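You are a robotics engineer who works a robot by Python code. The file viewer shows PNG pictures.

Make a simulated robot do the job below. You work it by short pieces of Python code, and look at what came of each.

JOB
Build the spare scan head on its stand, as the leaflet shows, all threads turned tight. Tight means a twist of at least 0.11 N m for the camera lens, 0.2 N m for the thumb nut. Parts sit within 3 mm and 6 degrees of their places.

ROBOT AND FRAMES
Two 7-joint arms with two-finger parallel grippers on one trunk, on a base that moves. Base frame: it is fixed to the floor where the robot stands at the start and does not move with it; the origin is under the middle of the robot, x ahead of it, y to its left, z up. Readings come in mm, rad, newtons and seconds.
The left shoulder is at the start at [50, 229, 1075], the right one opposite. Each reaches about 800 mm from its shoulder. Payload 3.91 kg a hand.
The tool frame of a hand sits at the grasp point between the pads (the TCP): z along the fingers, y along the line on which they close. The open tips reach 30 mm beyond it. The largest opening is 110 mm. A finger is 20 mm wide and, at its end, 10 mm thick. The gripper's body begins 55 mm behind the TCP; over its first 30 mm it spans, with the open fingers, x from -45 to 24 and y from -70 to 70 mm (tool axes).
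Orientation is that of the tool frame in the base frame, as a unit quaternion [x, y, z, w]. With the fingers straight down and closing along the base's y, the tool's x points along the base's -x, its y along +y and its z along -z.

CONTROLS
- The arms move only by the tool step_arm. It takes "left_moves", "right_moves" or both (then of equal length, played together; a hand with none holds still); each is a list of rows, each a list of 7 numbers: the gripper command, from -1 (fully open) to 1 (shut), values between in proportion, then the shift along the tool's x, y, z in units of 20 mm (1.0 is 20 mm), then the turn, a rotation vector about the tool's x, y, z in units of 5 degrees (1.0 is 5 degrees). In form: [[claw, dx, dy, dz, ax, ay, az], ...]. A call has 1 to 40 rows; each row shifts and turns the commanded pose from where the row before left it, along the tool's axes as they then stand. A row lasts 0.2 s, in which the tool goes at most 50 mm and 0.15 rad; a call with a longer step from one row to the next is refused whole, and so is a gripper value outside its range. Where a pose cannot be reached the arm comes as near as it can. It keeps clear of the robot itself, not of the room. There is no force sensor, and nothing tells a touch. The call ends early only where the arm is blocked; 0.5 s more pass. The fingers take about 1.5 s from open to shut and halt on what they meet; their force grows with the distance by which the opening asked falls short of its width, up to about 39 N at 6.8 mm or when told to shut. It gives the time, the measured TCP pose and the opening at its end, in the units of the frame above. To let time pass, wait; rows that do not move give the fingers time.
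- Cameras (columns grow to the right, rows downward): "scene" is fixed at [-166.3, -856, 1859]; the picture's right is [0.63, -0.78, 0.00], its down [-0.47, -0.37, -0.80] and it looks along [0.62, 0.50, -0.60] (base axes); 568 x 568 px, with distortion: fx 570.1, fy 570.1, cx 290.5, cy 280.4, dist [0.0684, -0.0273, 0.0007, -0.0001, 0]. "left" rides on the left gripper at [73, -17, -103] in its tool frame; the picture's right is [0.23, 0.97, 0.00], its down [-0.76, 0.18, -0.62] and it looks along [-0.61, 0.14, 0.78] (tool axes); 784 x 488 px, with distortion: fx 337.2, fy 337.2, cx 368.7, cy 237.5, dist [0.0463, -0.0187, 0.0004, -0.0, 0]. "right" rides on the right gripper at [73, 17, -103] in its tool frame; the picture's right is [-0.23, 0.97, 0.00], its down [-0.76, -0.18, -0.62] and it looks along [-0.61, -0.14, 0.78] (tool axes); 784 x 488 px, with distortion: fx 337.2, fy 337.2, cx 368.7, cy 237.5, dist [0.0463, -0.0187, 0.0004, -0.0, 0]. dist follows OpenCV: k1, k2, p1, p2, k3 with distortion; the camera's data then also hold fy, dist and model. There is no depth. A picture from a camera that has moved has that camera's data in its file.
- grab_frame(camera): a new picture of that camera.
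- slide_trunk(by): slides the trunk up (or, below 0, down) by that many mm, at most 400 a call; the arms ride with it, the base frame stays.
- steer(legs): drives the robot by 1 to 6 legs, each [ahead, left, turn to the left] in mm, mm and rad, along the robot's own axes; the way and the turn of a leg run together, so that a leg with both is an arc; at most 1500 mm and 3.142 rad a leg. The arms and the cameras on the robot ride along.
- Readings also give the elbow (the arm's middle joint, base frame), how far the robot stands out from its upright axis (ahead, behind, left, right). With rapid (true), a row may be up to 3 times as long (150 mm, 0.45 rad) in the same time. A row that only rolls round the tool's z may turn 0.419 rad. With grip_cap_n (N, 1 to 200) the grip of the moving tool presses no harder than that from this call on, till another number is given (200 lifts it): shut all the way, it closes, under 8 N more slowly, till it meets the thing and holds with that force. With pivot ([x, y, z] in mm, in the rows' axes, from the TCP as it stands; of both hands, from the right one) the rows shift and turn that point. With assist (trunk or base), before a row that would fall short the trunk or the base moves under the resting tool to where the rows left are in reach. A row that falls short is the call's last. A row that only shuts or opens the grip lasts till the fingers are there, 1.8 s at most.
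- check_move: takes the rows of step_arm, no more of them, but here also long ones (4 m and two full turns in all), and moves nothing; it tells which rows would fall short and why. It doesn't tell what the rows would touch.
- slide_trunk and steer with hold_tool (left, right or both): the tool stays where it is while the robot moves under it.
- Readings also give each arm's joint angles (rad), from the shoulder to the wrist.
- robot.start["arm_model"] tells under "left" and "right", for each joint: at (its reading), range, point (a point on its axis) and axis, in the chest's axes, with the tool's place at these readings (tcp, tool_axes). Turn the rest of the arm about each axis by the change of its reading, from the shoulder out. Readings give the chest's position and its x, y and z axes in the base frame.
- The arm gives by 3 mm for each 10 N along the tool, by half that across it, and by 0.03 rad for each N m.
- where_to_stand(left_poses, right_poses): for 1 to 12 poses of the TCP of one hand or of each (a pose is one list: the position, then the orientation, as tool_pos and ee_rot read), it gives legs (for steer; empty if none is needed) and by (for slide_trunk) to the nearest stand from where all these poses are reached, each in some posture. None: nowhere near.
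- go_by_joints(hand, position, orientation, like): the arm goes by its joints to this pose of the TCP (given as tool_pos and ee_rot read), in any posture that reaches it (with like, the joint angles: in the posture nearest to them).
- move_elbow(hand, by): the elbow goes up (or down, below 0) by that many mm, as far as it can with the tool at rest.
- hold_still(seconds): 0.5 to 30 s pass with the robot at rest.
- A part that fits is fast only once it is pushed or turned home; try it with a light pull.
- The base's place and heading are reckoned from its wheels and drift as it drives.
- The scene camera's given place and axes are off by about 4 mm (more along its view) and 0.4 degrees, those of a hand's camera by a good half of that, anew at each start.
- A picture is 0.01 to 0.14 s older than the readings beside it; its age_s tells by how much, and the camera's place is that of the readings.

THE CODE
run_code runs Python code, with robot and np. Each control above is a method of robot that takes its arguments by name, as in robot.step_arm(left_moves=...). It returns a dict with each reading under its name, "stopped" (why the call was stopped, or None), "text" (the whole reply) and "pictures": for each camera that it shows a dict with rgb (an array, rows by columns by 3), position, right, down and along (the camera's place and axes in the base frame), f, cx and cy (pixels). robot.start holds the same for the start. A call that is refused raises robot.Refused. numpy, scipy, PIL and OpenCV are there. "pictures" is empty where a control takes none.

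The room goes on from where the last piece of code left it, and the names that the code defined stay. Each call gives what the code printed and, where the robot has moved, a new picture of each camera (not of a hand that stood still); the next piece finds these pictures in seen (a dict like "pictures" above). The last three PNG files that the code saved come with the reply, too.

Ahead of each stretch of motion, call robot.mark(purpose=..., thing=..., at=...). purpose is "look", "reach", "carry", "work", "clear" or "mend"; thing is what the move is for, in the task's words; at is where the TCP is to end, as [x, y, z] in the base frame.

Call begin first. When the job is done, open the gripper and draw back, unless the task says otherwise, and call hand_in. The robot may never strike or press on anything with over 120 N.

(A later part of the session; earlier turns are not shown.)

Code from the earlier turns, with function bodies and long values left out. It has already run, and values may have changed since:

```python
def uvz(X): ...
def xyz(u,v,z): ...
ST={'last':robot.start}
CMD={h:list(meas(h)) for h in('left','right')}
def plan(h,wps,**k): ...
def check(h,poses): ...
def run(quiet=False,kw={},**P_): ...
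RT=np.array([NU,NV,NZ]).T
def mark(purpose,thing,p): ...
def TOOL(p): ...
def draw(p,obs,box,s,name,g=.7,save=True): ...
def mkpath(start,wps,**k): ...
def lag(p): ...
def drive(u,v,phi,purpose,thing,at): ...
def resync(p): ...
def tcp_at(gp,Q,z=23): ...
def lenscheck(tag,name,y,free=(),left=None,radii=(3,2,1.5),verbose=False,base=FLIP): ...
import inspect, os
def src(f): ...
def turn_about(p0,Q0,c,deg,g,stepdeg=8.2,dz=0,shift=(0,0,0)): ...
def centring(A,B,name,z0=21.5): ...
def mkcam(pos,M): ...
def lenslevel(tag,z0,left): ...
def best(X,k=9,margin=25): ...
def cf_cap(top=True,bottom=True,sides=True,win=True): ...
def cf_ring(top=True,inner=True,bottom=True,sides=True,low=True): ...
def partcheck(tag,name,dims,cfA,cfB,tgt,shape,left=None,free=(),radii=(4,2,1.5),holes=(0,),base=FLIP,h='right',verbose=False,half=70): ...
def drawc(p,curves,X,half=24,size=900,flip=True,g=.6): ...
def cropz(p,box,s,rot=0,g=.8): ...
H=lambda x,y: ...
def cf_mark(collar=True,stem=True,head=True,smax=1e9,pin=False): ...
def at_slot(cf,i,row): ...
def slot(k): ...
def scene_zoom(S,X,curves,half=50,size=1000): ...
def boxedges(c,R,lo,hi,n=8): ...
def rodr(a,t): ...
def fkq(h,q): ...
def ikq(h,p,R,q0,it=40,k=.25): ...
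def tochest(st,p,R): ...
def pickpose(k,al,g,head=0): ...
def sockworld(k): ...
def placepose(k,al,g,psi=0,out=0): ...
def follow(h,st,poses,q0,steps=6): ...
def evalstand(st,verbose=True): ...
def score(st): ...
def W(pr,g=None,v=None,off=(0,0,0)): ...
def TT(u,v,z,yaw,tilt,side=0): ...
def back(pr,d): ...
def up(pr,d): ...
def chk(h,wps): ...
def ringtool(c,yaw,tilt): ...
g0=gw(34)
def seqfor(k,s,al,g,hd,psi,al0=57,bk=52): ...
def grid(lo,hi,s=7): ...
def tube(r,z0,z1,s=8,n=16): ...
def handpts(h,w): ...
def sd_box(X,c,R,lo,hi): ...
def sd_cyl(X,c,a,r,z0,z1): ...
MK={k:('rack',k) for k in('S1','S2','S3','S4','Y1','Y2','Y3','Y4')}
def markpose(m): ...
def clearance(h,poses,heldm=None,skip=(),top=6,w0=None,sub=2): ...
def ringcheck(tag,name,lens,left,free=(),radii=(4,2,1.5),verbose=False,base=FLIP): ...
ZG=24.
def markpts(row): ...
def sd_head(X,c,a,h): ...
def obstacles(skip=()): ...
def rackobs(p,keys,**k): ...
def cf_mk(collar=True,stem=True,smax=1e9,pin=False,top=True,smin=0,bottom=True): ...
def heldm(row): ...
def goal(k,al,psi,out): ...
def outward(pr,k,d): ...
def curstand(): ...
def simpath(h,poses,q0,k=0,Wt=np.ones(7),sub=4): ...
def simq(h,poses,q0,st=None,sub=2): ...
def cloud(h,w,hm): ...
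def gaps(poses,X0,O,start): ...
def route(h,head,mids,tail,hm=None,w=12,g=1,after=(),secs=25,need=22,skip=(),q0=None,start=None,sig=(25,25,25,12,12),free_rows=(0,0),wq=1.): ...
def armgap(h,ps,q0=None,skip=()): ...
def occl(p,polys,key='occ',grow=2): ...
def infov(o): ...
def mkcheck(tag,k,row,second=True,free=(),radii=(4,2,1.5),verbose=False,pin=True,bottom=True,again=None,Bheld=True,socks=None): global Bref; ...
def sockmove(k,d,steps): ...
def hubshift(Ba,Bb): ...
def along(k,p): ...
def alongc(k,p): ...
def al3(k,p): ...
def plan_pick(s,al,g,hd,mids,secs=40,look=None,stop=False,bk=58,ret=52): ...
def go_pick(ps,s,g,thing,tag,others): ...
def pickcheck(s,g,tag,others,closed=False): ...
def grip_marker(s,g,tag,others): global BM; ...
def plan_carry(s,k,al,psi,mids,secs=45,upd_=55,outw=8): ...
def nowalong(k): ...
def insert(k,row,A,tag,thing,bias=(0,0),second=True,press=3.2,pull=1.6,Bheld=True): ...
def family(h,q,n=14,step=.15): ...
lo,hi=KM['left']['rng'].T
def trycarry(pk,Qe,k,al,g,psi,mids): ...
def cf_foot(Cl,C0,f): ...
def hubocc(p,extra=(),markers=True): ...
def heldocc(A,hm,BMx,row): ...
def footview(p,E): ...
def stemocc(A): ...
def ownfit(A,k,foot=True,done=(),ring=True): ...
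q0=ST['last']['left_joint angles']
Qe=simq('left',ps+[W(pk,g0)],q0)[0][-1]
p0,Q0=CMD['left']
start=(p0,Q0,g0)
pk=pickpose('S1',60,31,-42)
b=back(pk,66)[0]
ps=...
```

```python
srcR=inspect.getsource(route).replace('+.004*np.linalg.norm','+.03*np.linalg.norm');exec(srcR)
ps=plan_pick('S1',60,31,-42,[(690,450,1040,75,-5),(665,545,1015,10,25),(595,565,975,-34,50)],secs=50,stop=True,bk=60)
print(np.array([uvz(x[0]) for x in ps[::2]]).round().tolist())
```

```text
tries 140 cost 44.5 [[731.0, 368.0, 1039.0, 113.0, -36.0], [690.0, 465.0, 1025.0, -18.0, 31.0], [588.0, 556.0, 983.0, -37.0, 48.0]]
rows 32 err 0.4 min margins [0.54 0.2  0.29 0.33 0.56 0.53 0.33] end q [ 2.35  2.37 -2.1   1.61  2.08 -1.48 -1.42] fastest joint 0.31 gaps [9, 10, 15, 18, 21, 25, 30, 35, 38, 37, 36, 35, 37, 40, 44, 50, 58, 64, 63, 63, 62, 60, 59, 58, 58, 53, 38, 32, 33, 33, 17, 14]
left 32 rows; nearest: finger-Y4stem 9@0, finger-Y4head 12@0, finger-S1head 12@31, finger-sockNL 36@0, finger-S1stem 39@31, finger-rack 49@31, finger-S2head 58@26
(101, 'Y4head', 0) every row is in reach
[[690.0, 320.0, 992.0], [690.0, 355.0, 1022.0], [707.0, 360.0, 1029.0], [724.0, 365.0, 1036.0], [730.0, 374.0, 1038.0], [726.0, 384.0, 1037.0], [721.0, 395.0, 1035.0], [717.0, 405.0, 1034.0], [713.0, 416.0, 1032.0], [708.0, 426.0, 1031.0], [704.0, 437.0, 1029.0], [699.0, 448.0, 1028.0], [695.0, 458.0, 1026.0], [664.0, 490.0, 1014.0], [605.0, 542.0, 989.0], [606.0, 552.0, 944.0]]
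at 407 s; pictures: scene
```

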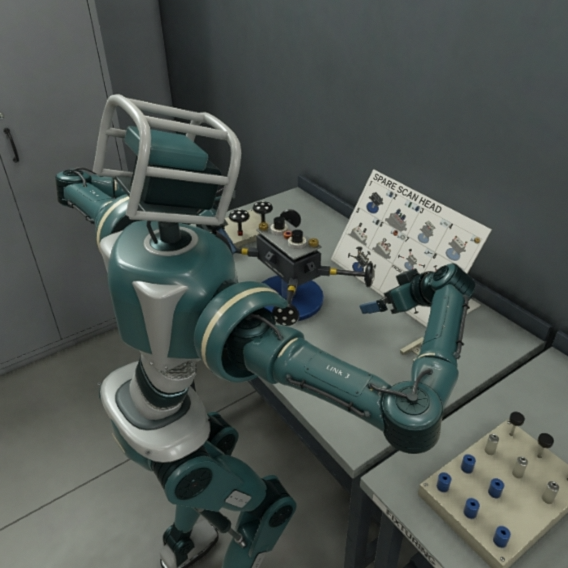

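```python
p0,Q0=CMD['left'];mark('clear','long marker arm',p0-Q0[:,2]*50);run(left=[(p0,Q0,g0)],quiet=True)
mark('reach','short marker arm',W(pk)[0]);run(left=ps+[ps[-1]]*2)
M27,E=pickcheck('S1',31,'103',['S2','S3'])
```

```text
left t 415.0 uvz [610.21 549.85 936.5 ] err [ 0.47 -0.74  1.18] rot err deg [0.06 0.15 0.06] w 34.0 q [2.367, 2.372, -2.108, 1.613, 2.063, -1.48, -1.415] elbow [ 263.49  458.55 1014.8 ] chest z 1174.1
d_M103 [ 0.33  1.62 -0.37 -0.05 -0.   -0.1 ] +- [0.35 0.38 0.24 0.09 0.05 0.06]
M103/S1 n43 0.17; M103/S2 n38 0.30; M103/S3 n43 0.37
grip point in tool [ 1.11 -0.69 84.52] axis [-0.86  0.   -0.5 ] err [0.68 0.46 1.37] [ 0.11  0.07 -0.1 ]
at 415 s; pictures: scene, left, t.png
```

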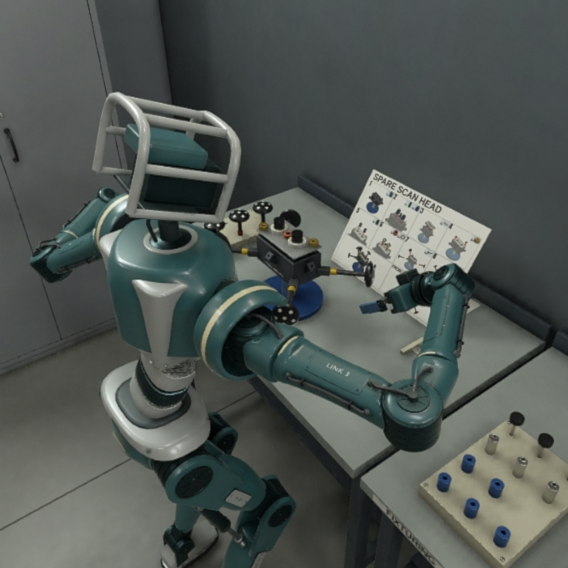

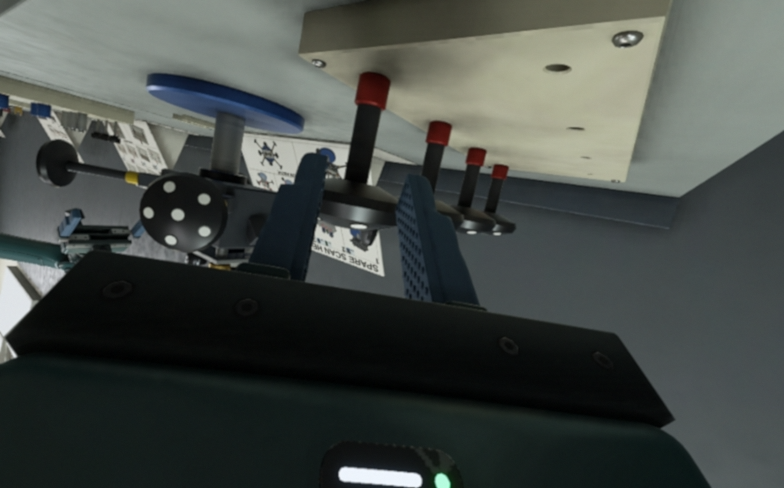

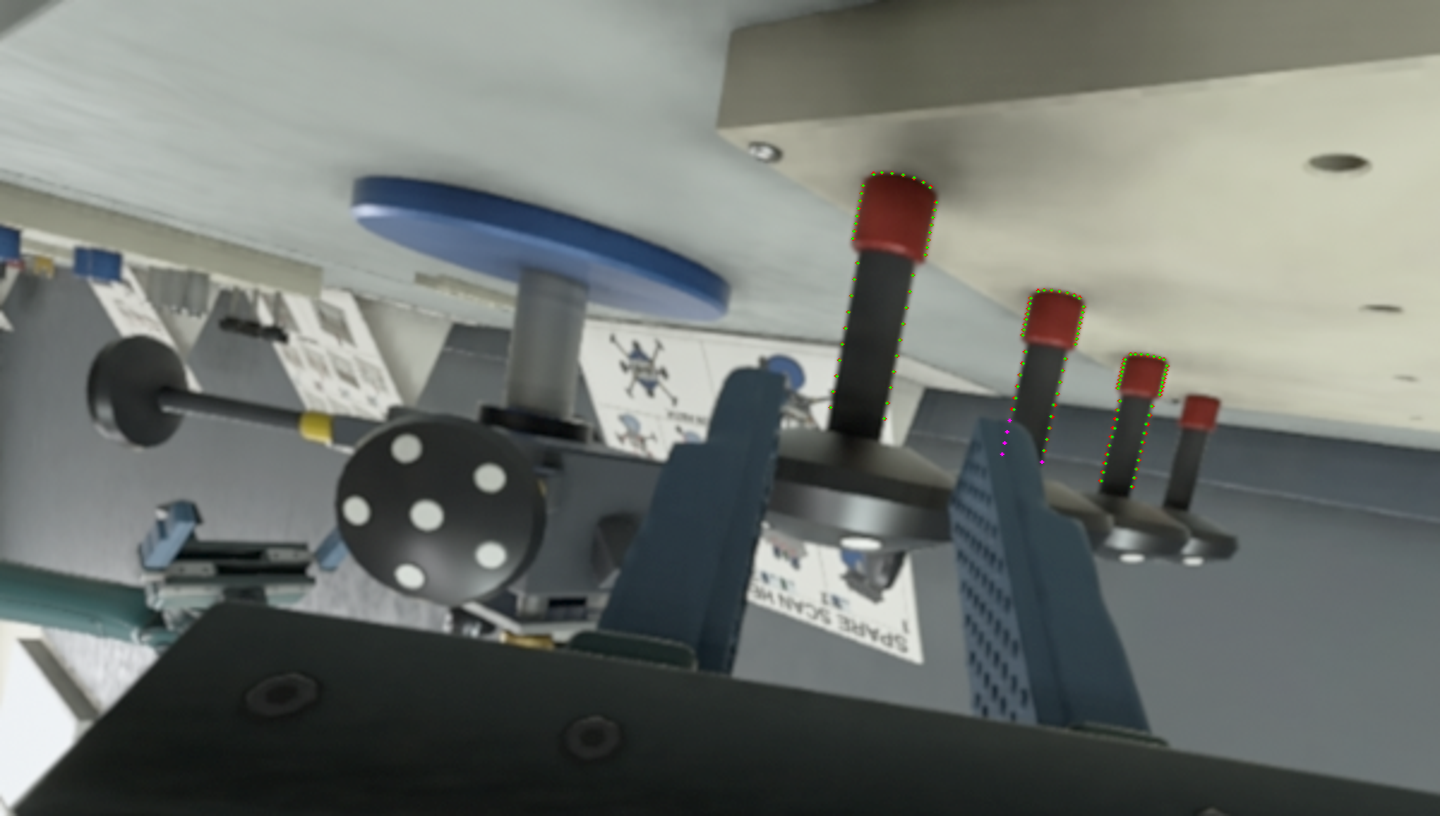

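```python
def slide_in(A,s,g,tag,others):
    tp,tR=TOOL(A);e=tR.T@(slot(s)+[0,0,g]-tp);p0,Q0=CMD['left'];d=np.array([e[0]*.75,e[1]*.8,0])
    ps=plan('left',[(p0+Q0@(d+[0,0,14]),Q0,g0),(p0+Q0@(d+[0,0,e[2]-ZG-.2]),Q0,g0)],v=20,blend=6);clearance('left',ps,top=4)
    run(left=ps+[ps[-1]],quiet=True);return pickcheck(s,g,tag,others)
M28,E=slide_in(M27,'S1',31,'104',['S2','S3'])
```

```text
left 5 rows; nearest: finger-S1head 5@3, finger-S1stem 8@4, finger-rack 18@4, finger-table 42@4
d_M104 [ 0.84  1.29  0.39 -0.04  0.01  0.  ] +- [0.31 0.25 0.12 0.08 0.04 0.05]
M104/S1 n43 0.38; M104/S2 n29 0.30; M104/S3 n41 0.48
grip point in tool [-0.4  -0.42 23.64] axis [-0.86 -0.   -0.5 ] err [0.86 0.5  0.45] [0.16 0.23 0.09]
at 417 s; pictures: scene, left, t.png
```

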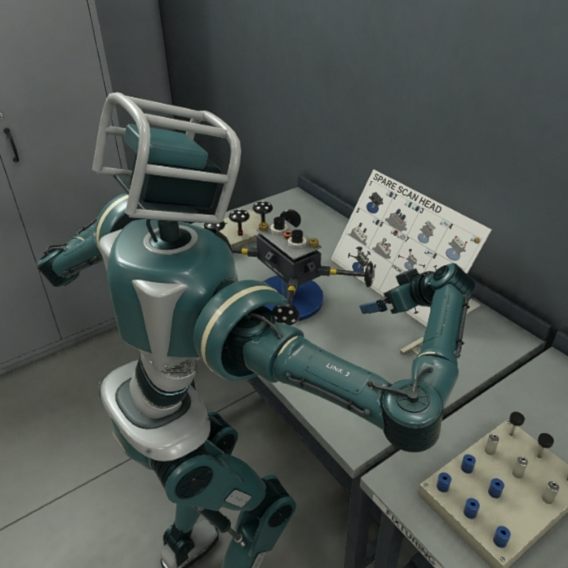

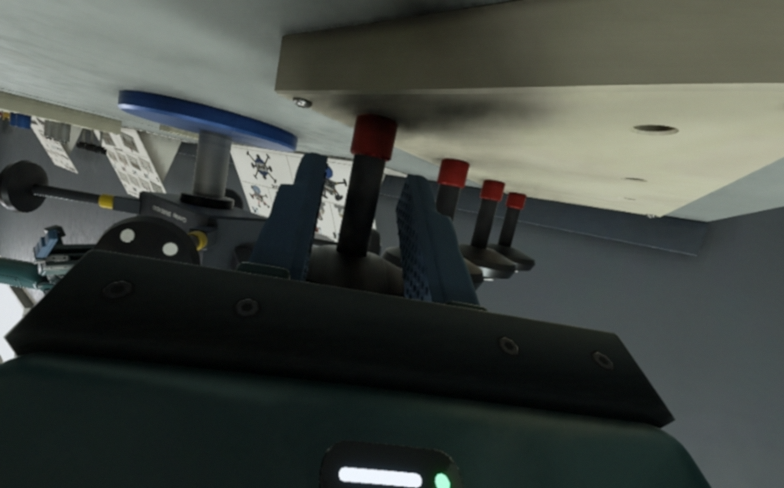

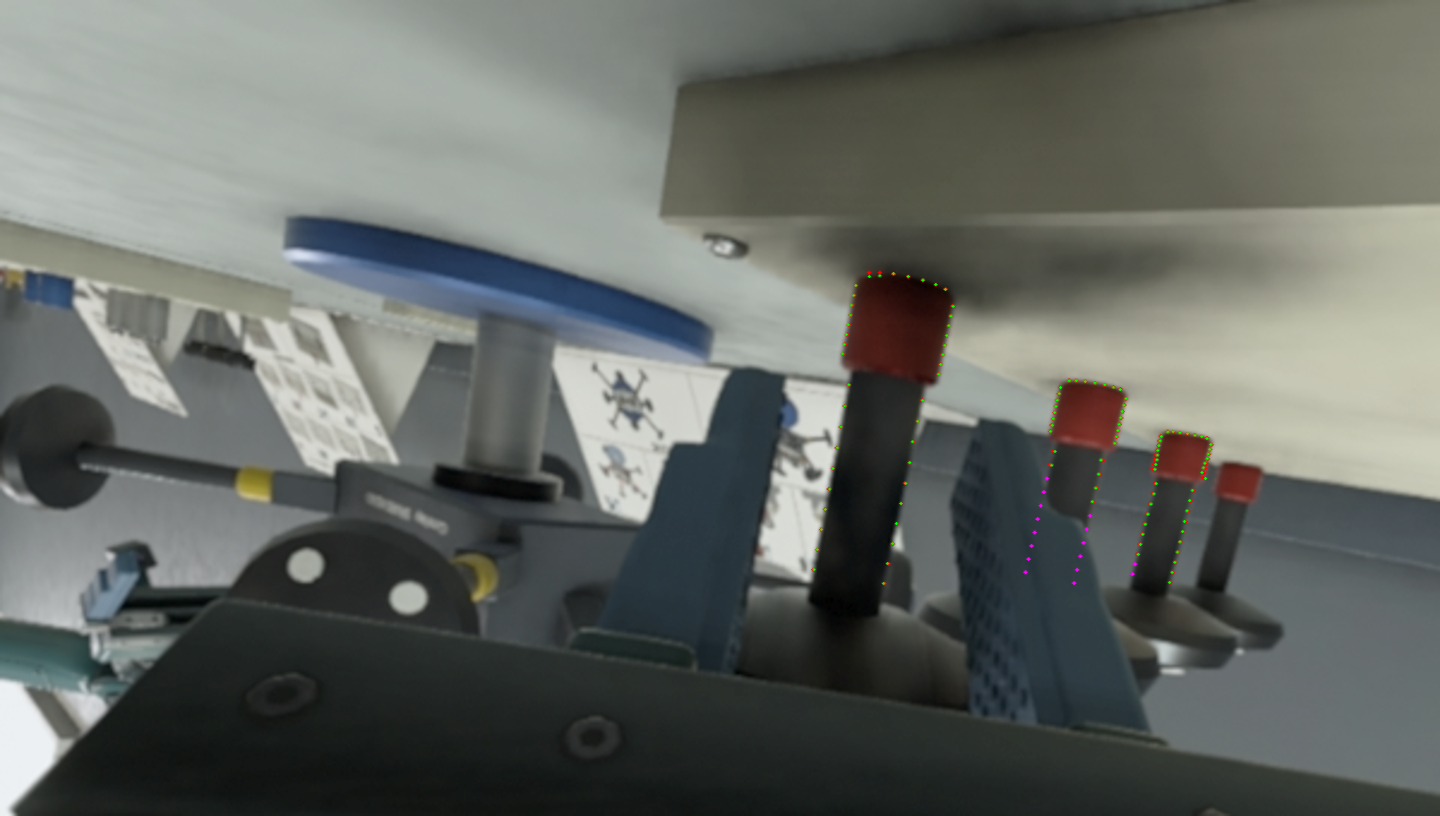

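```python
M29=grip_marker('S1',31,'105',['S2','S3'])
ps=plan_carry('S1','R',60,0,[(665,490,1005,-50,55),(740,330,1110,-70,38),(790,110,1150,-88,18)],secs=50,upd_=40)
print(np.array([uvz(x[0]) for x in ps[::2]]).round().tolist())
```

```text
width 12.5 t 417.4
d_M105 [ 0.66  1.53 -0.1  -0.02  0.01  0.1 ] +- [0.34 0.27 0.12 0.1  0.05 0.06]
M105/S1 n27 0.36; M105/S2 n36 0.30; M105/S3 n43 0.46
grip point in tool [-0.64 -0.26 23.84] axis [-0.87  0.   -0.5 ] err [0.48 0.61 0.25] [ 0.03 -0.04  0.09]
in hand [26.21 -0.29 39.34]
tries 153 cost 40.9 [[718.0, 431.0, 992.0, -54.0, 41.0], [771.0, 266.0, 1168.0, -86.0, 34.0], [778.0, 162.0, 1239.0, -92.0, 30.0]]
rows 22 err 0.4 min margins [0.43 0.18 0.21 0.52 0.26 0.64 1.62] end q [ 2.33  0.27 -2.22  1.78  2.44 -0.9  -0.59] fastest joint 0.15 gaps [-10, -3, 14, 25, 26, 40, 52, 56, 48, 45, 46, 44, 50, 57, 75, 62, 35, 21, 26, 20, 8, 5]
left 22 rows; nearest: pin-rack -10@0, pin-sockR 5@21, pin-table 11@0, pin-hub 19@21, pin-lens 21@17, finger-S2head 24@4, head-S2head 25@0, pin-nut 27@18, stem-S2head 37@5
(108, 'rack', 0) every row is in reach [[0.0, 0.0, 4.6], [0.0, 0.0, 18.0], [3.7, -4.4, 37.9], [25.9, -30.5, 55.6]]
[[648.0, 515.0, 909.0], [652.0, 511.0, 942.0], [698.0, 457.0, 976.0], [730.0, 401.0, 1024.0], [747.0, 347.0, 1081.0], [764.0, 293.0, 1139.0], [775.0, 232.0, 1191.0], [780.0, 162.0, 1227.0], [786.0, 98.0, 1180.0], [792.0, 39.0, 1124.0], [793.0, 29.0, 1075.0]]
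at 417 s; pictures: scene, left, t.png
```

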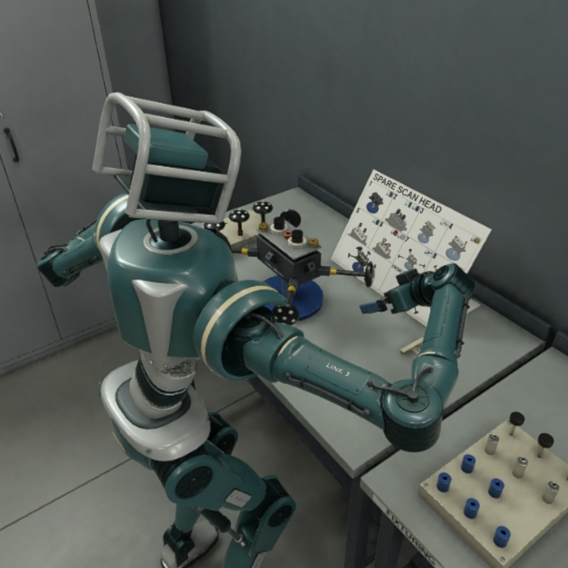

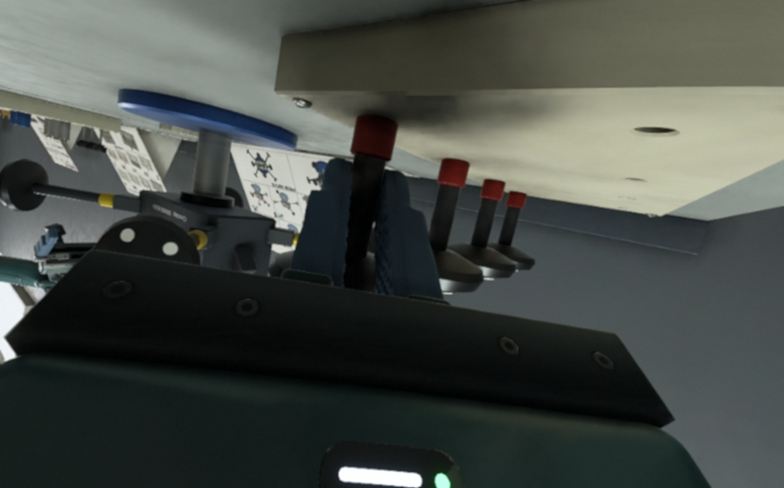

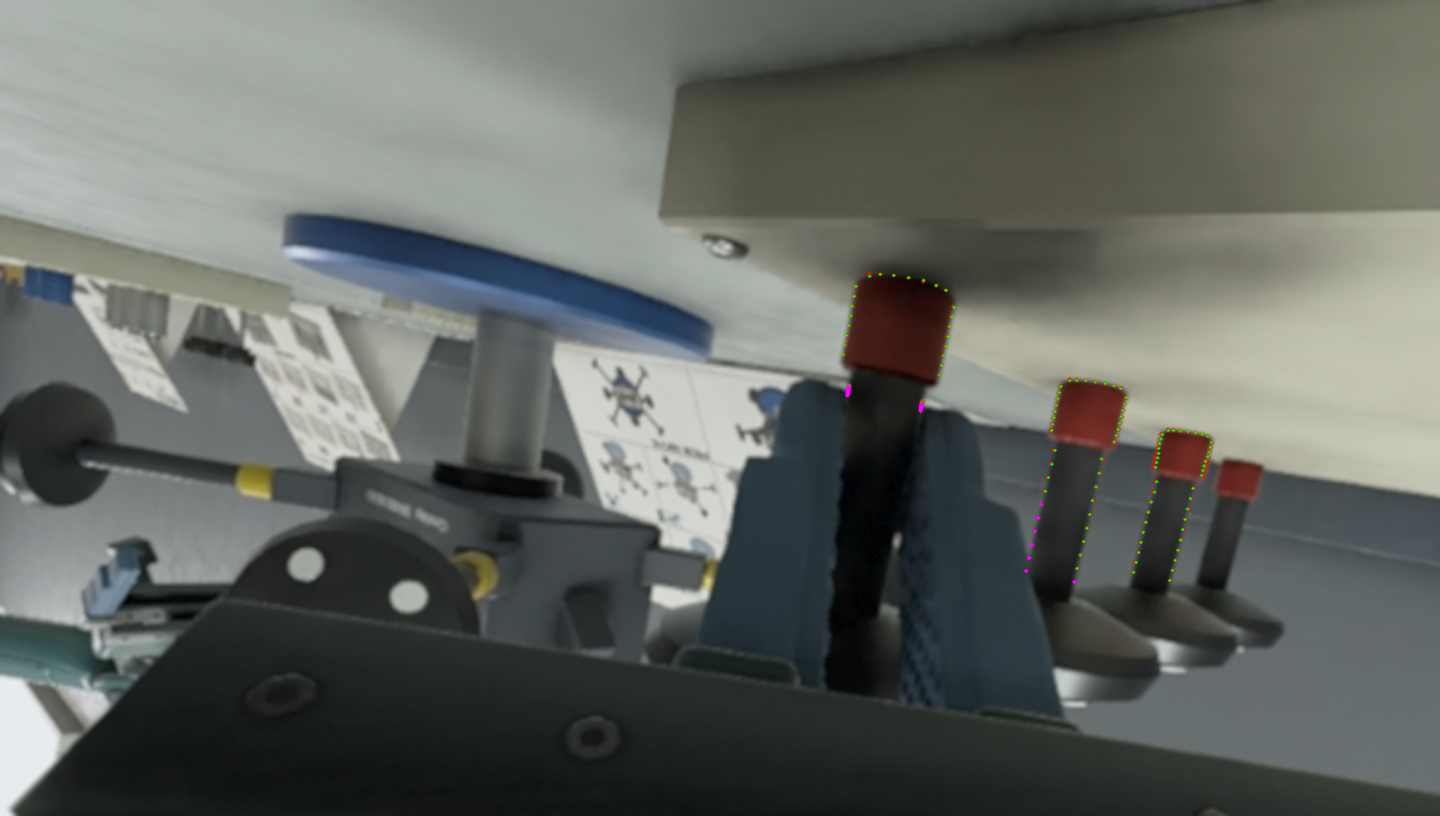

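```python
def safe(ps,hm,w,free_rows,need=17,g=1):
    q0=ST['last']['left_joint angles'];Q,Er,El=simq('left',ps,q0);d=gaps(ps,cloud('left',w,hm),obstacles(),(CMD['left'][0],CMD['left'][1],g))
    ok=Er.max()<1 and np.minimum(hi-Q,Q-lo).min()>.1 and 'every row' in check('left',ps) and d[free_rows[0]:len(d)-free_rows[1]].min()>need and armgap('left',ps)[0]>20;print('safe',ok);return ok
ps=plan_carry('S1','R',60,0,[(712,438,1000,-54,41),(765,270,1160,-82,33),(788,85,1178,-90,22)],secs=12,upd_=40)
print(np.array([uvz(x[0]) for x in ps[::2]]).round().tolist())
if safe(ps,heldm('S'),12,(3,3)):
    mark('carry','short marker arm',W(goal('R',60,0,0))[0])
    run(left=ps+[ps[-1]]*3)
    M30,B30_,E=mkcheck('106','R','S',verbose=True,radii=(6,4,2,1.5),free=['hm'],Bheld=False);print(al3('R',M30),M30['est']);draw(M30,E,(100,0,700,260),2.6,'t2.png')
```

```text
tries 42 cost 38.2 [[706.0, 430.0, 1000.0, -54.0, 41.0], [765.0, 270.0, 1160.0, -86.0, 33.0], [780.0, 98.0, 1178.0, -95.0, 26.0]]
rows 20 err 0.4 min margins [0.47 0.18 0.28 0.5  0.35 0.64 1.62] end q [ 2.3   0.29 -2.19  1.78  2.39 -0.92 -0.56] fastest joint 0.16 gaps [-10, -2, 15, 30, 34, 47, 44, 51, 45, 48, 40, 33, 23, 27, 28, 20, 27, 20, 9, 5]
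left 20 rows; nearest: pin-rack -10@0, pin-sockR 5@19, pin-table 12@0, pin-hub 19@19, pin-lens 20@15, head-S2head 25@0, pin-nut 27@16, finger-S2head 29@3, stem-S2head 40@4
(109, 'rack', 0) every row is in reach [[0.0, 0.0, 5.0], [0.0, 0.0, 19.2], [4.4, -6.3, 40.8], [24.6, -35.1, 61.4]]
[[648.0, 515.0, 909.0], [652.0, 509.0, 945.0], [693.0, 450.0, 986.0], [722.0, 391.0, 1038.0], [743.0, 334.0, 1095.0], [763.0, 274.0, 1150.0], [773.0, 194.0, 1168.0], [781.0, 110.0, 1173.0], [791.0, 42.0, 1127.0], [793.0, 29.0, 1075.0]]
safe True
left t 422.1 uvz [ 794.49   30.79 1070.5 ] err [ 1.89 -1.12 -2.17] rot err deg [-0.21  0.04  0.25] w 12.5 q [2.224, 0.326, -2.093, 1.778, 2.278, -0.988, -0.487] elbow [ 654.98  331.86 1350.1 ] chest z 1172.7
d_B106 [-0.19 -1.16 -1.8   0.29  0.05 -0.17] +- [0.56 0.77 0.63 0.1  0.1  0.09]
d_M106 [ 0.42  0.33 -0.02 -0.27 -0.02  0.03] +- [0.17 0.2  0.36 0.07 0.14 0.1 ]
hm [26.26 -0.31 39.08  0.   -0.08  0.  ] +- [0.14 0.05 0.39 0.25 0.3  0.  ]
M106/plate n15 0.38; M106/sock n0 0.00; M106/sock n9 0.39; M106/sring n11 0.34; M106/held n41 0.38; B106/plate n13 0.22; B106/sock n52 0.78; B106/sring n0 0.00
106 R tip in socket [ 1.89 -1.55  4.57] collar [ 1.85 -1.48 18.56] tilt [-0.18  0.29] hm [26.26 -0.31 39.08  0.   -0.08  0.  ] err in socket axes [ 1.69 -1.57 -0.61] [-0.21 -0.21 -0.05] w 12.5
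(61.18, 61.91, np.float64(61.54)) [[ 794.49   30.79 1070.5 ]
 [ 793.48   30.81 1071.05]
 [ 793.83   31.19 1071.97]
 [ 792.59   31.9  1072.67]]
at 422 s; pictures: scene, left, t.png, t2.png
```

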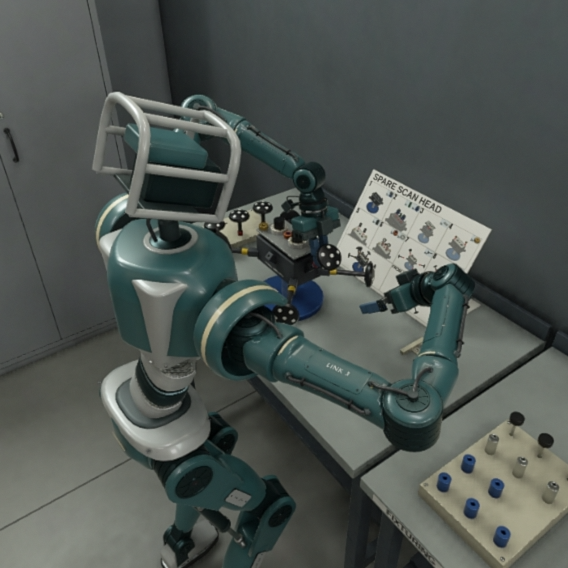

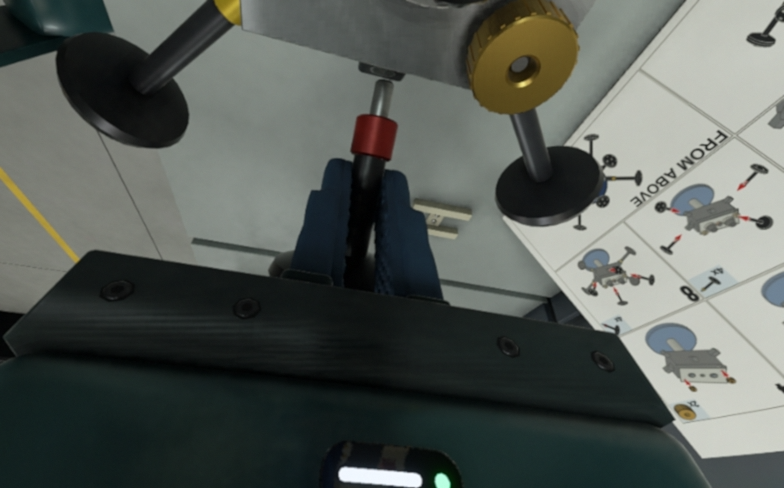

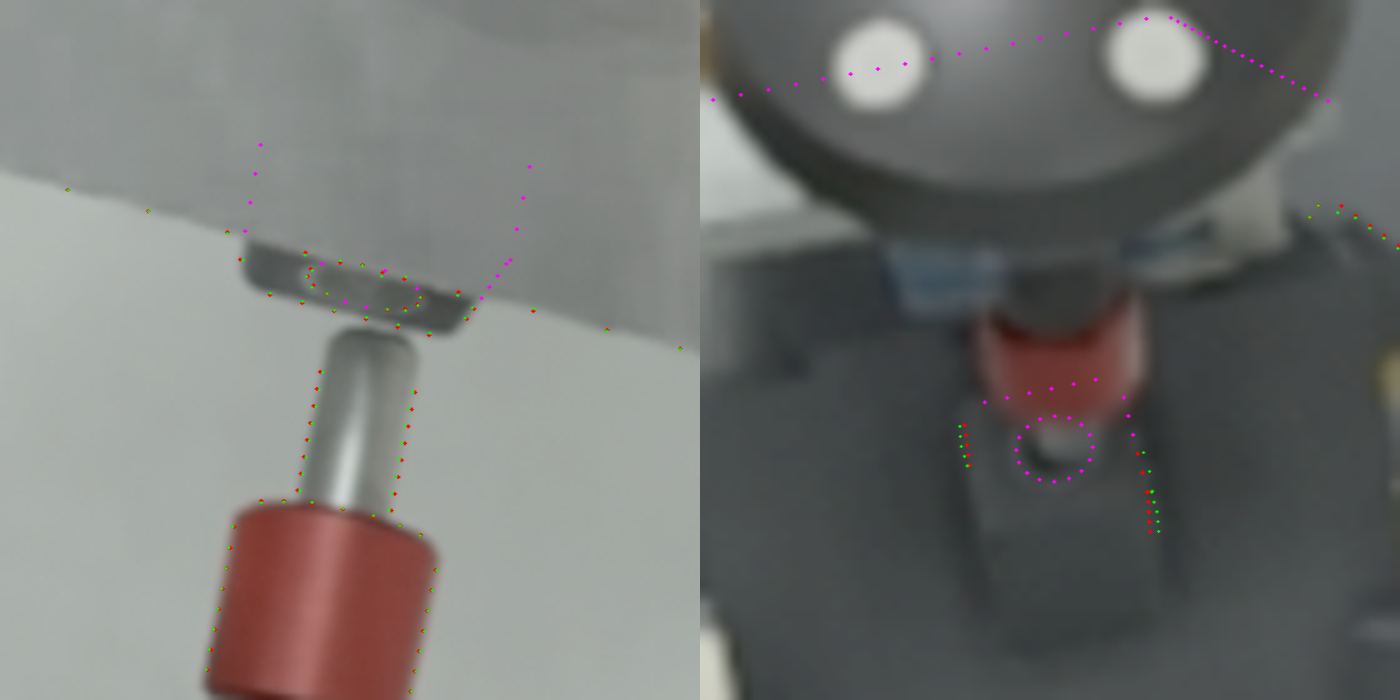

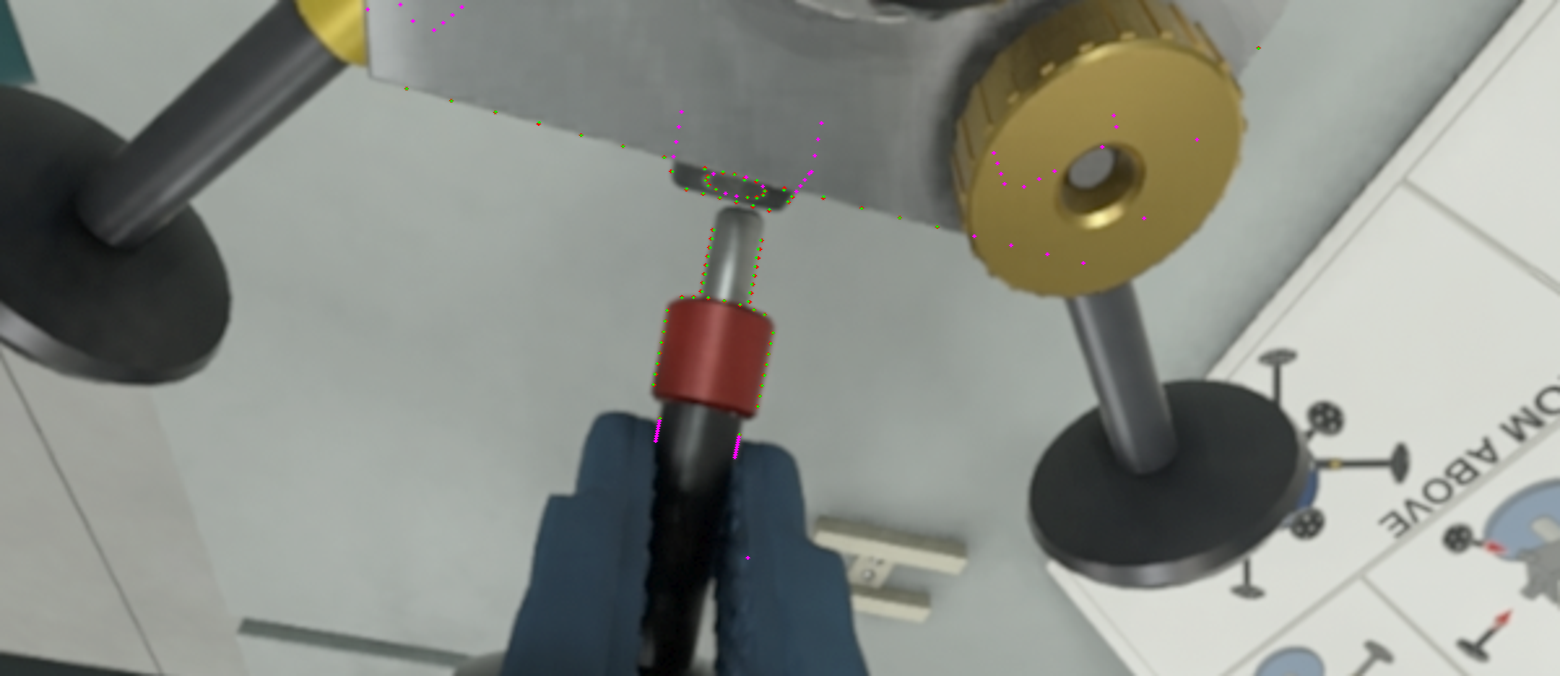

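```python
import inspect
S_=sockworld('R')[1]
mark('carry','short marker arm',CMD['left'][0]-xyz(*S_[:,2])*18)
sockmove('R',(-1.8,1.4),[.6,1.2,1.2,1.2])
A,B,E=mkcheck('107','R','S',radii=(4,2,1.5),Bheld=False)
```

```text
107 R tip in socket [-0.62  0.25  3.3 ] collar [-0.66  0.28 17.29] tilt [-0.2   0.11] hm [26.26 -0.31 39.08  0.   -0.08  0.  ] err in socket axes [ 0.97 -1.34 -0.61] [-0.03 -0.22 -0.06] w 12.5
at 423 s; pictures: scene, t.png
```

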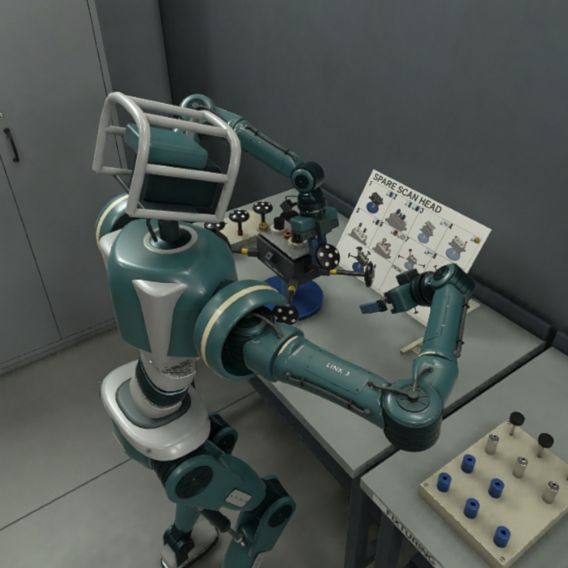

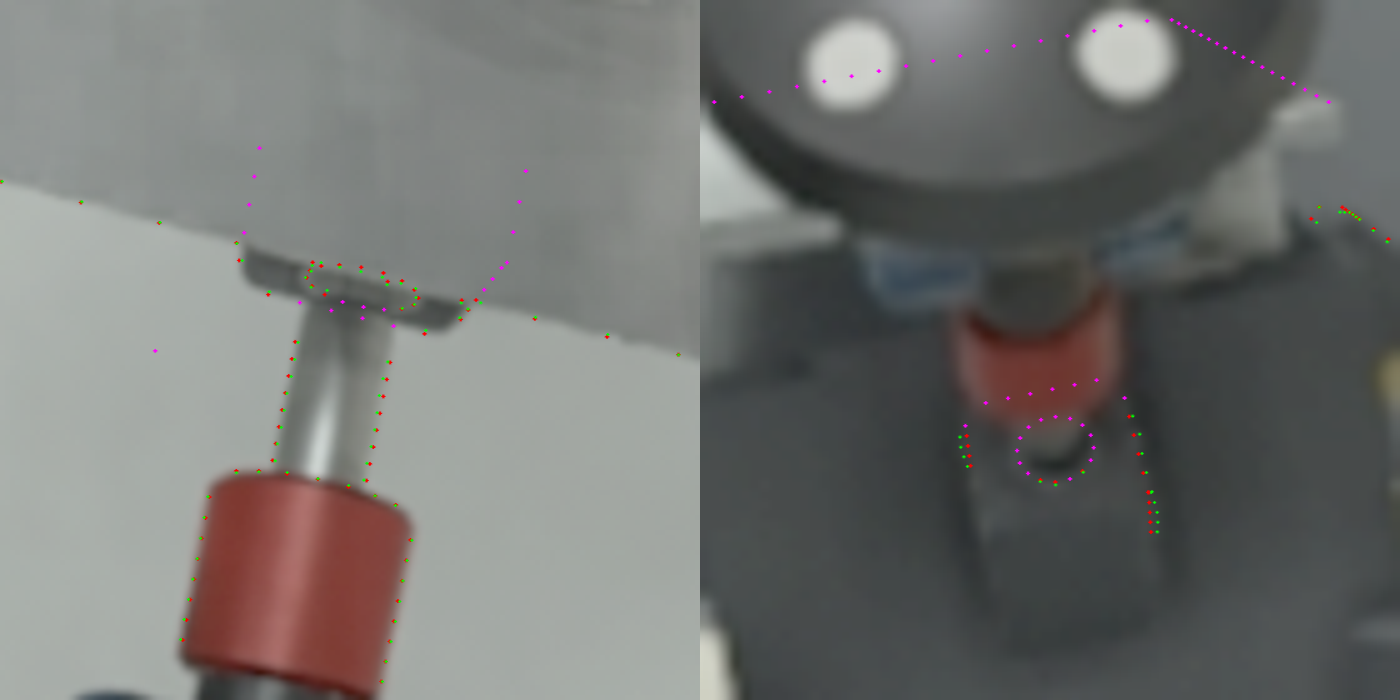

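```python
A,B,E=insert('R','S',A,'108','short marker arm',bias=(-.1,0),Bheld=False)
```

```text
entry: travel 7.77, short by -1.07
home: travel 16.85 (expected 16.61), pressing by 2.96
pull: came out 0.07, pulling by 1.53
108q R tip in socket [ -0.44  -0.25 -13.55] collar [-0.45 -0.17  0.43] tilt [-0.08  0.31] hm [26.26 -0.31 39.08  0.   -0.08  0.  ] err in socket axes [ 0.75 -1.39 -2.29] [-0.23 -0.14  0.03] w 12.5
at 426 s; pictures: scene, left, t.png, t2.png
```

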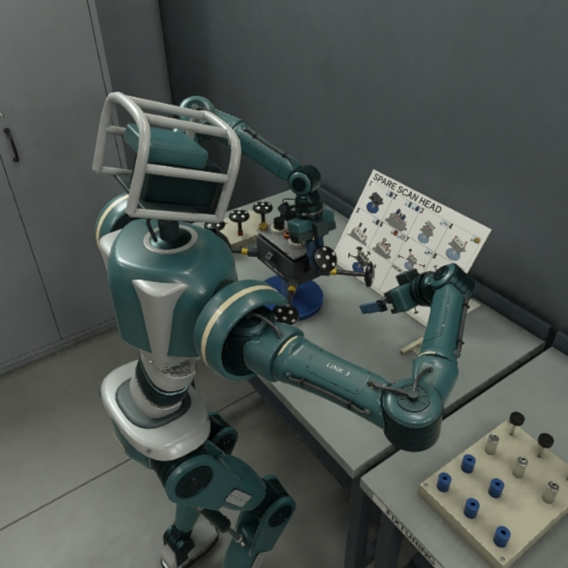

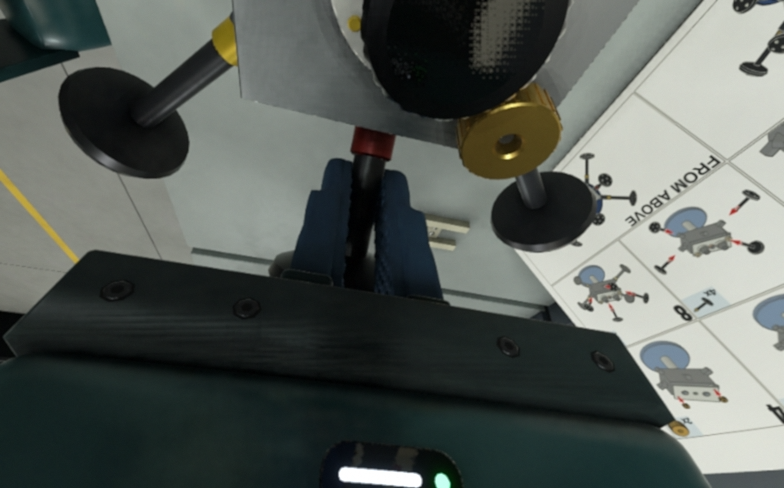

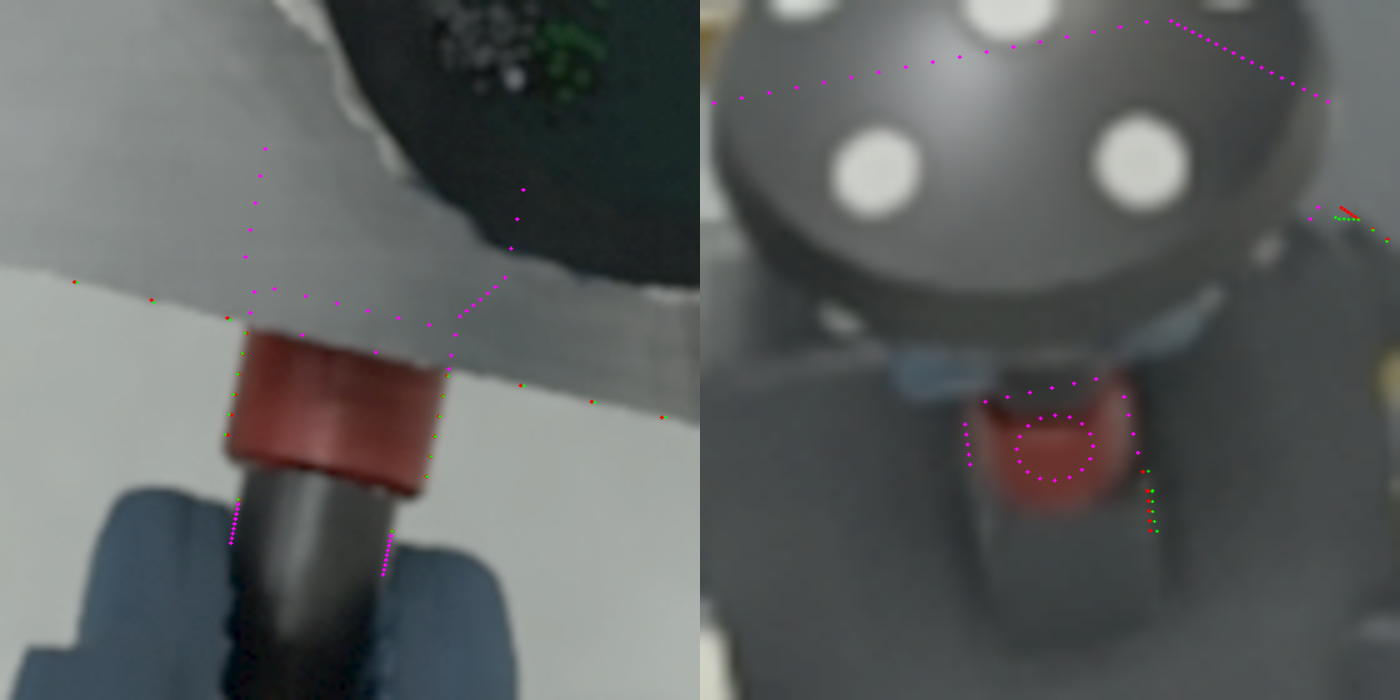

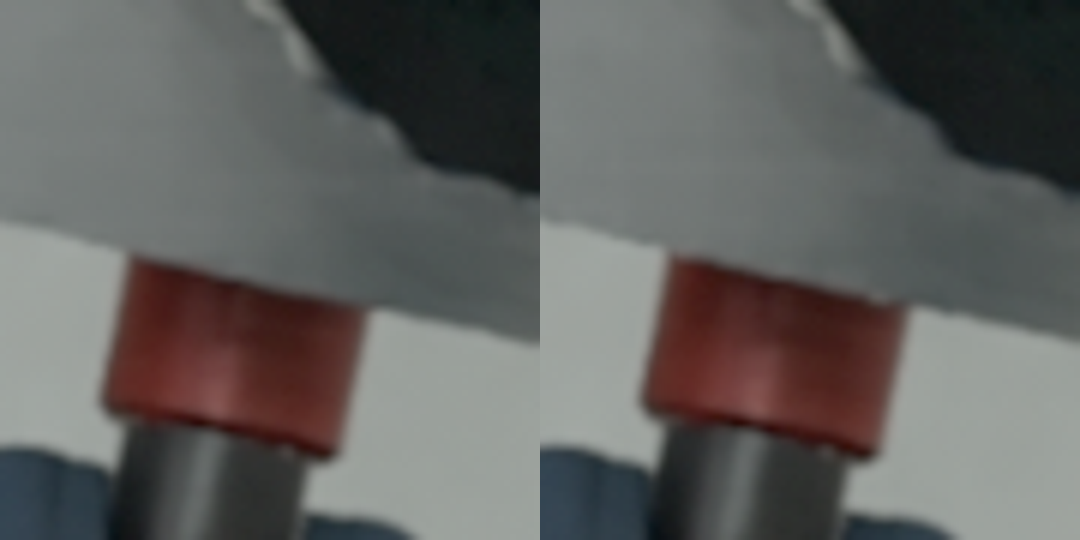

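```python
MK['S1']=('hub','R')
q0=ST['last']['left_joint angles'];print(np.round(q0,2),lo,hi)
p0,Q0=CMD['left'];print(uvz(p0),(RT.T@Q0).round(2))
for s in('S2','S3','S4'): print(s,slot(s))
for k in 'FNL':
    pp=placepose(k,60,31,0,19);print(k,pp[0].round(1),pp[1].round(2).tolist())
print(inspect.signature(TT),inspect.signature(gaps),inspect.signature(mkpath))
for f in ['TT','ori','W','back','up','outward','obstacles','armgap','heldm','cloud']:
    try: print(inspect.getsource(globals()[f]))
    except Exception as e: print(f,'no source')
```

```text
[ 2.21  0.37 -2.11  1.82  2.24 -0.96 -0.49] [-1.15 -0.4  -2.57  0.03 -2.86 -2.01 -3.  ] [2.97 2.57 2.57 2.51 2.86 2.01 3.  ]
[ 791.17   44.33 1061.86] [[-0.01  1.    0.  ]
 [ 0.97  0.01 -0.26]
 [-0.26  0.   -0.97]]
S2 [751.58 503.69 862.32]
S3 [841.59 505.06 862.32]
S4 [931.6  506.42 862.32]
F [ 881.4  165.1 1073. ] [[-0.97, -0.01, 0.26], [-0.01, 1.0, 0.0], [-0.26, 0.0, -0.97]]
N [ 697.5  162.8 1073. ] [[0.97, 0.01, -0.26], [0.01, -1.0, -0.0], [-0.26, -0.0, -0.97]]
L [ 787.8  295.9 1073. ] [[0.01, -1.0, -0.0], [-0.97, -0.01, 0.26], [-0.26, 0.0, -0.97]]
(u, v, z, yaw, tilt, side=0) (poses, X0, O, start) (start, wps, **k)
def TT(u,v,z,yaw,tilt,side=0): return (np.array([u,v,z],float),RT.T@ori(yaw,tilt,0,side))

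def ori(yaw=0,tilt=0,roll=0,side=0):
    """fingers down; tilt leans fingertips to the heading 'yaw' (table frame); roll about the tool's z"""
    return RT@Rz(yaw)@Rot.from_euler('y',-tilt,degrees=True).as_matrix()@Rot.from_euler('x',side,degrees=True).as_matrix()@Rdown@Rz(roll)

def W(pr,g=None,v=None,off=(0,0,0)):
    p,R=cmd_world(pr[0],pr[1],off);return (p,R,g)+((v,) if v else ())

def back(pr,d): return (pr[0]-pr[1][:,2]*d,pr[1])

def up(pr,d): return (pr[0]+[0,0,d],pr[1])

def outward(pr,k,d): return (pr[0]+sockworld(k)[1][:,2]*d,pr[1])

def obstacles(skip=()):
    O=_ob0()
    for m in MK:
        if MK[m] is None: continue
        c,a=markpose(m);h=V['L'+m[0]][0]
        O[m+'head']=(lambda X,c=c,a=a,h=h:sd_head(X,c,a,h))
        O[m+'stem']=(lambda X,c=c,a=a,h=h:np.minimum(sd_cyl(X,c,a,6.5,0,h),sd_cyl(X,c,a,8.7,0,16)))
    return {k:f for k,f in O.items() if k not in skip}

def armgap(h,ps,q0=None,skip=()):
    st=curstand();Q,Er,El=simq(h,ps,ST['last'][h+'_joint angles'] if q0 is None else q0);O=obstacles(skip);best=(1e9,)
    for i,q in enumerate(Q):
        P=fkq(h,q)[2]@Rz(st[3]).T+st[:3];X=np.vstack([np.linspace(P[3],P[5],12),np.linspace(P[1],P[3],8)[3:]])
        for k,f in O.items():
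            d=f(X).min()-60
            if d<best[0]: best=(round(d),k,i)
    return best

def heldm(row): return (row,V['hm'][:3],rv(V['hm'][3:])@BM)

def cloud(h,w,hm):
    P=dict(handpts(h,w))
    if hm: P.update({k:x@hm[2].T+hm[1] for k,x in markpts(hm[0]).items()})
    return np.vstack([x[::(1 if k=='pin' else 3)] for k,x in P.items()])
at 426 s; pictures: none, as the robot has not moved
```

```python
def trypick(s,hd,mids,ret=52,show=True):
    p0,Q0=CMD['left'];pk=pickpose(s,60,31,hd)
    path=mkpath((p0,Q0,g0),[(p0-Q0[:,2]*ret,Q0,g0,26)]+[W(TT(*m),g0) for m in mids]+[W(back(pk,60),g0,34),W(pk,g0,20)],blend=40)
    Q,Er,El=simq('left',path,ST['last']['left_joint angles'])
    if show: print(s,hd,len(path),'end',Q[-1].round(2),'margins',np.minimum(hi-Q,Q-lo).min(0).round(2),'err',Er.max().round(1),'fastest %.2f'%np.abs(np.diff(Q,axis=0)).max())
    return pk,Q[-1]
for hd in(0,-15,-30,-42):
    pk,Qe=trypick('S2',hd,[(770,190,1165,-70,20),(720,430,1130,-45,40),(680,540,1000,hd,55)])
    trycarry(pk,Qe,'F',60,31,0,[(760,480,1050,hd*.7,45),(830,300,1165,hd*.3,25)])
```

```text
S2 0 24 end [ 2.54  2.52 -2.48  2.04  1.13 -0.73 -0.35] margins [0.19 0.   0.09 0.34 0.54 0.44 2.48] err 0.4 fastest 0.23
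F 0 17 end [ 2.33  0.44 -2.27  1.66  2.03 -1.1   0.91] margins [0.16 0.05 0.02 0.33 0.82 0.71 1.98] err 0.3 fastest 0.25
S2 -15 22 end [ 2.69  2.54 -2.41  1.88  1.47 -1.01 -0.81] margins [0.19 0.   0.16 0.44 0.54 0.44 2.17] err 0.4 fastest 0.18
F 0 17 end [ 2.35  0.42 -2.3   1.66  2.06 -1.08  0.9 ] margins [0.11 0.03 0.   0.38 0.79 0.7  2.  ] err 0.3 fastest 0.26
S2 -30 22 end [ 2.84  2.5  -2.4   1.68  1.61 -1.3  -1.09] margins [0.12 0.07 0.16 0.44 0.54 0.43 1.91] err 0.4 fastest 0.18
F 0 17 end [ 2.37  0.41 -2.33  1.66  2.09 -1.06  0.88] margins [0.01 0.07 0.   0.43 0.76 0.61 1.93] err 0.7 fastest 0.29
S2 -42 22 end [ 2.9   2.37 -2.49  1.51  1.77 -1.42 -1.27] margins [0.06 0.2  0.07 0.44 0.54 0.4  1.72] err 0.4 fastest 0.18
F 0 17 end [ 2.39  0.39 -2.36  1.66  2.11 -1.04  0.87] margins [0.02 0.2  0.   0.47 0.74 0.57 1.74] err 0.4 fastest 0.26
at 426 s; pictures: none, as the robot has not moved
```

```python
print(curstand(), ST['last'].get('left_elbow'), [k for k in ST['last'] if 'elbow' in k])
def trypick(s,hd,mids,ret=52,show=True):
    p0,Q0=CMD['left'];pk=pickpose(s,60,31,hd)
    path=mkpath((p0,Q0,g0),[(p0-Q0[:,2]*ret,Q0,g0,26)]+[W(TT(*m),g0) for m in mids]+[W(back(pk,60),g0,34),W(pk,g0,20)],blend=40)
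    Q,Er,El=simq('left',path,ST['last']['left_joint angles'])
    if show: print(s,hd,len(path),'end',Q[-1].round(2),'margins',np.minimum(hi-Q,Q-lo).min(0).round(2),'err',Er.max().round(1),'fastest %.2f'%np.abs(np.diff(Q,axis=0)).max(),'elbow',El[-1].round(),El[0].round())
    return pk,Q[-1]
for hd in(-20,-42,-60,-75):
  for mids in([(800,190,1165,-80,20),(790,430,1130,-70,25),(735,540,1000,hd,45)],[(800,190,1165,-60,25),(760,400,1130,-20,45),(700,540,1000,hd,60)]):
    pk,Qe=trypick('S2',hd,mids)
    trycarry(pk,Qe,'F',60,31,0,[(800,480,1050,hd*.7,35),(860,300,1165,hd*.3,18)])
```

```text
[ 376.87    5.24 1172.9     2.74] [722.0, 155.6, 1340.4] ['left_elbow', 'right_elbow']
S2 -20 24 end [ 2.59  2.4  -2.45  1.82  1.67 -0.93 -0.92] margins [0.37 0.13 0.12 0.63 0.53 0.5  2.04] err 0.4 fastest 0.16 elbow [304. 450. 977.] [ 651.  346. 1344.]
F 0 18 end [ 2.33  0.44 -2.27  1.67  2.03 -1.09  0.92] margins [0.34 0.17 0.1  0.56 0.8  0.77 1.98] err 0.2 fastest 0.26
S2 -20 23 end [ 2.77  2.56 -2.39  1.82  1.5  -1.15 -0.92] margins [0.09 0.   0.11 0.33 0.55 0.62 2.08] err 0.4 fastest 0.21 elbow [329. 414. 933.] [ 651.  346. 1344.]
F 0 18 end [ 2.36  0.41 -2.33  1.67  2.08 -1.05  0.89] margins [0.07 0.01 0.   0.56 0.75 0.71 2.01] err 14.7 fastest 0.32
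S2 -42 22 end [ 2.77  2.24 -2.57  1.51  1.94 -1.26 -1.32] margins [0.2  0.32 0.   0.7  0.53 0.5  1.62] err 0.4 fastest 0.15 elbow [352. 483. 996.] [ 651.  346. 1344.]
F 0 18 end [ 2.4   0.38 -2.38  1.66  2.13 -1.02  0.86] margins [0.2  0.33 0.   0.66 0.7  0.73 1.69] err 0.2 fastest 0.22
S2 -42 23 end [ 2.93  2.39 -2.48  1.51  1.74 -1.45 -1.27] margins [0.04 0.17 0.09 0.33 0.55 0.43 1.73] err 0.4 fastest 0.25 elbow [374. 455. 956.] [ 651.  346. 1344.]
F 0 18 end [ 2.4   0.38 -2.38  1.66  2.13 -1.02  0.86] margins [0.   0.18 0.   0.66 0.7  0.54 1.75] err 21.7 fastest 0.27
S2 -60 22 end [ 0.23  1.5  -0.73  1.22  2.83 -1.22 -1.96] margins [0.5  0.78 0.   0.7  0.   0.49 0.99] err 21.4 fastest 1.82 elbow [ 424.  545. 1141.] [ 651.  346. 1344.]
F 0 18 end [-1.1   2.57  1.28  1.66  1.74 -1.38  1.01] margins [0.01 0.   1.29 0.71 0.   0.63 1.05] err 0.2 fastest 0.33
S2 -60 24 end [ 2.97  2.21 -2.57  1.25  1.91 -1.63 -1.53] margins [0.   0.36 0.   0.34 0.55 0.25 1.43] err 51.6 fastest 0.26 elbow [390. 492. 998.] [ 651.  346. 1344.]
F 0 18 end [ 2.39  0.39 -2.37  1.66  2.12 -1.03  0.87] margins [0.   0.37 0.   0.71 0.68 0.38 1.48] err 56.8 fastest 0.39
S2 -75 22 end [ 1.24  1.35 -1.82  0.96  2.86 -1.51 -2.12] margins [0.5  0.78 0.09 0.7  0.   0.36 0.86] err 0.4 fastest 0.43 elbow [ 482.  538. 1140.] [ 651.  346. 1344.]
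F 0 19 end [ 1.88  0.6  -1.64  1.67  1.61 -1.52  1.03] margins [1.02 1.   0.75 0.73 0.01 0.43 0.89] err 0.2 fastest 0.27
S2 -75 26 end [ 1.24  1.35 -1.82  0.96  2.86 -1.51 -2.12] margins [0.   0.48 0.   0.34 0.   0.22 0.86] err 55.5 fastest 0.90 elbow [ 482.  538. 1140.] [ 651.  346. 1343.]
F 0 19 end [ 1.88  0.6  -1.64  1.67  1.61 -1.52  1.03] margins [1.02 1.   0.75 0.73 0.01 0.43 0.89] err 0.2 fastest 0.27
at 426 s; pictures: none, as the robot has not moved
```

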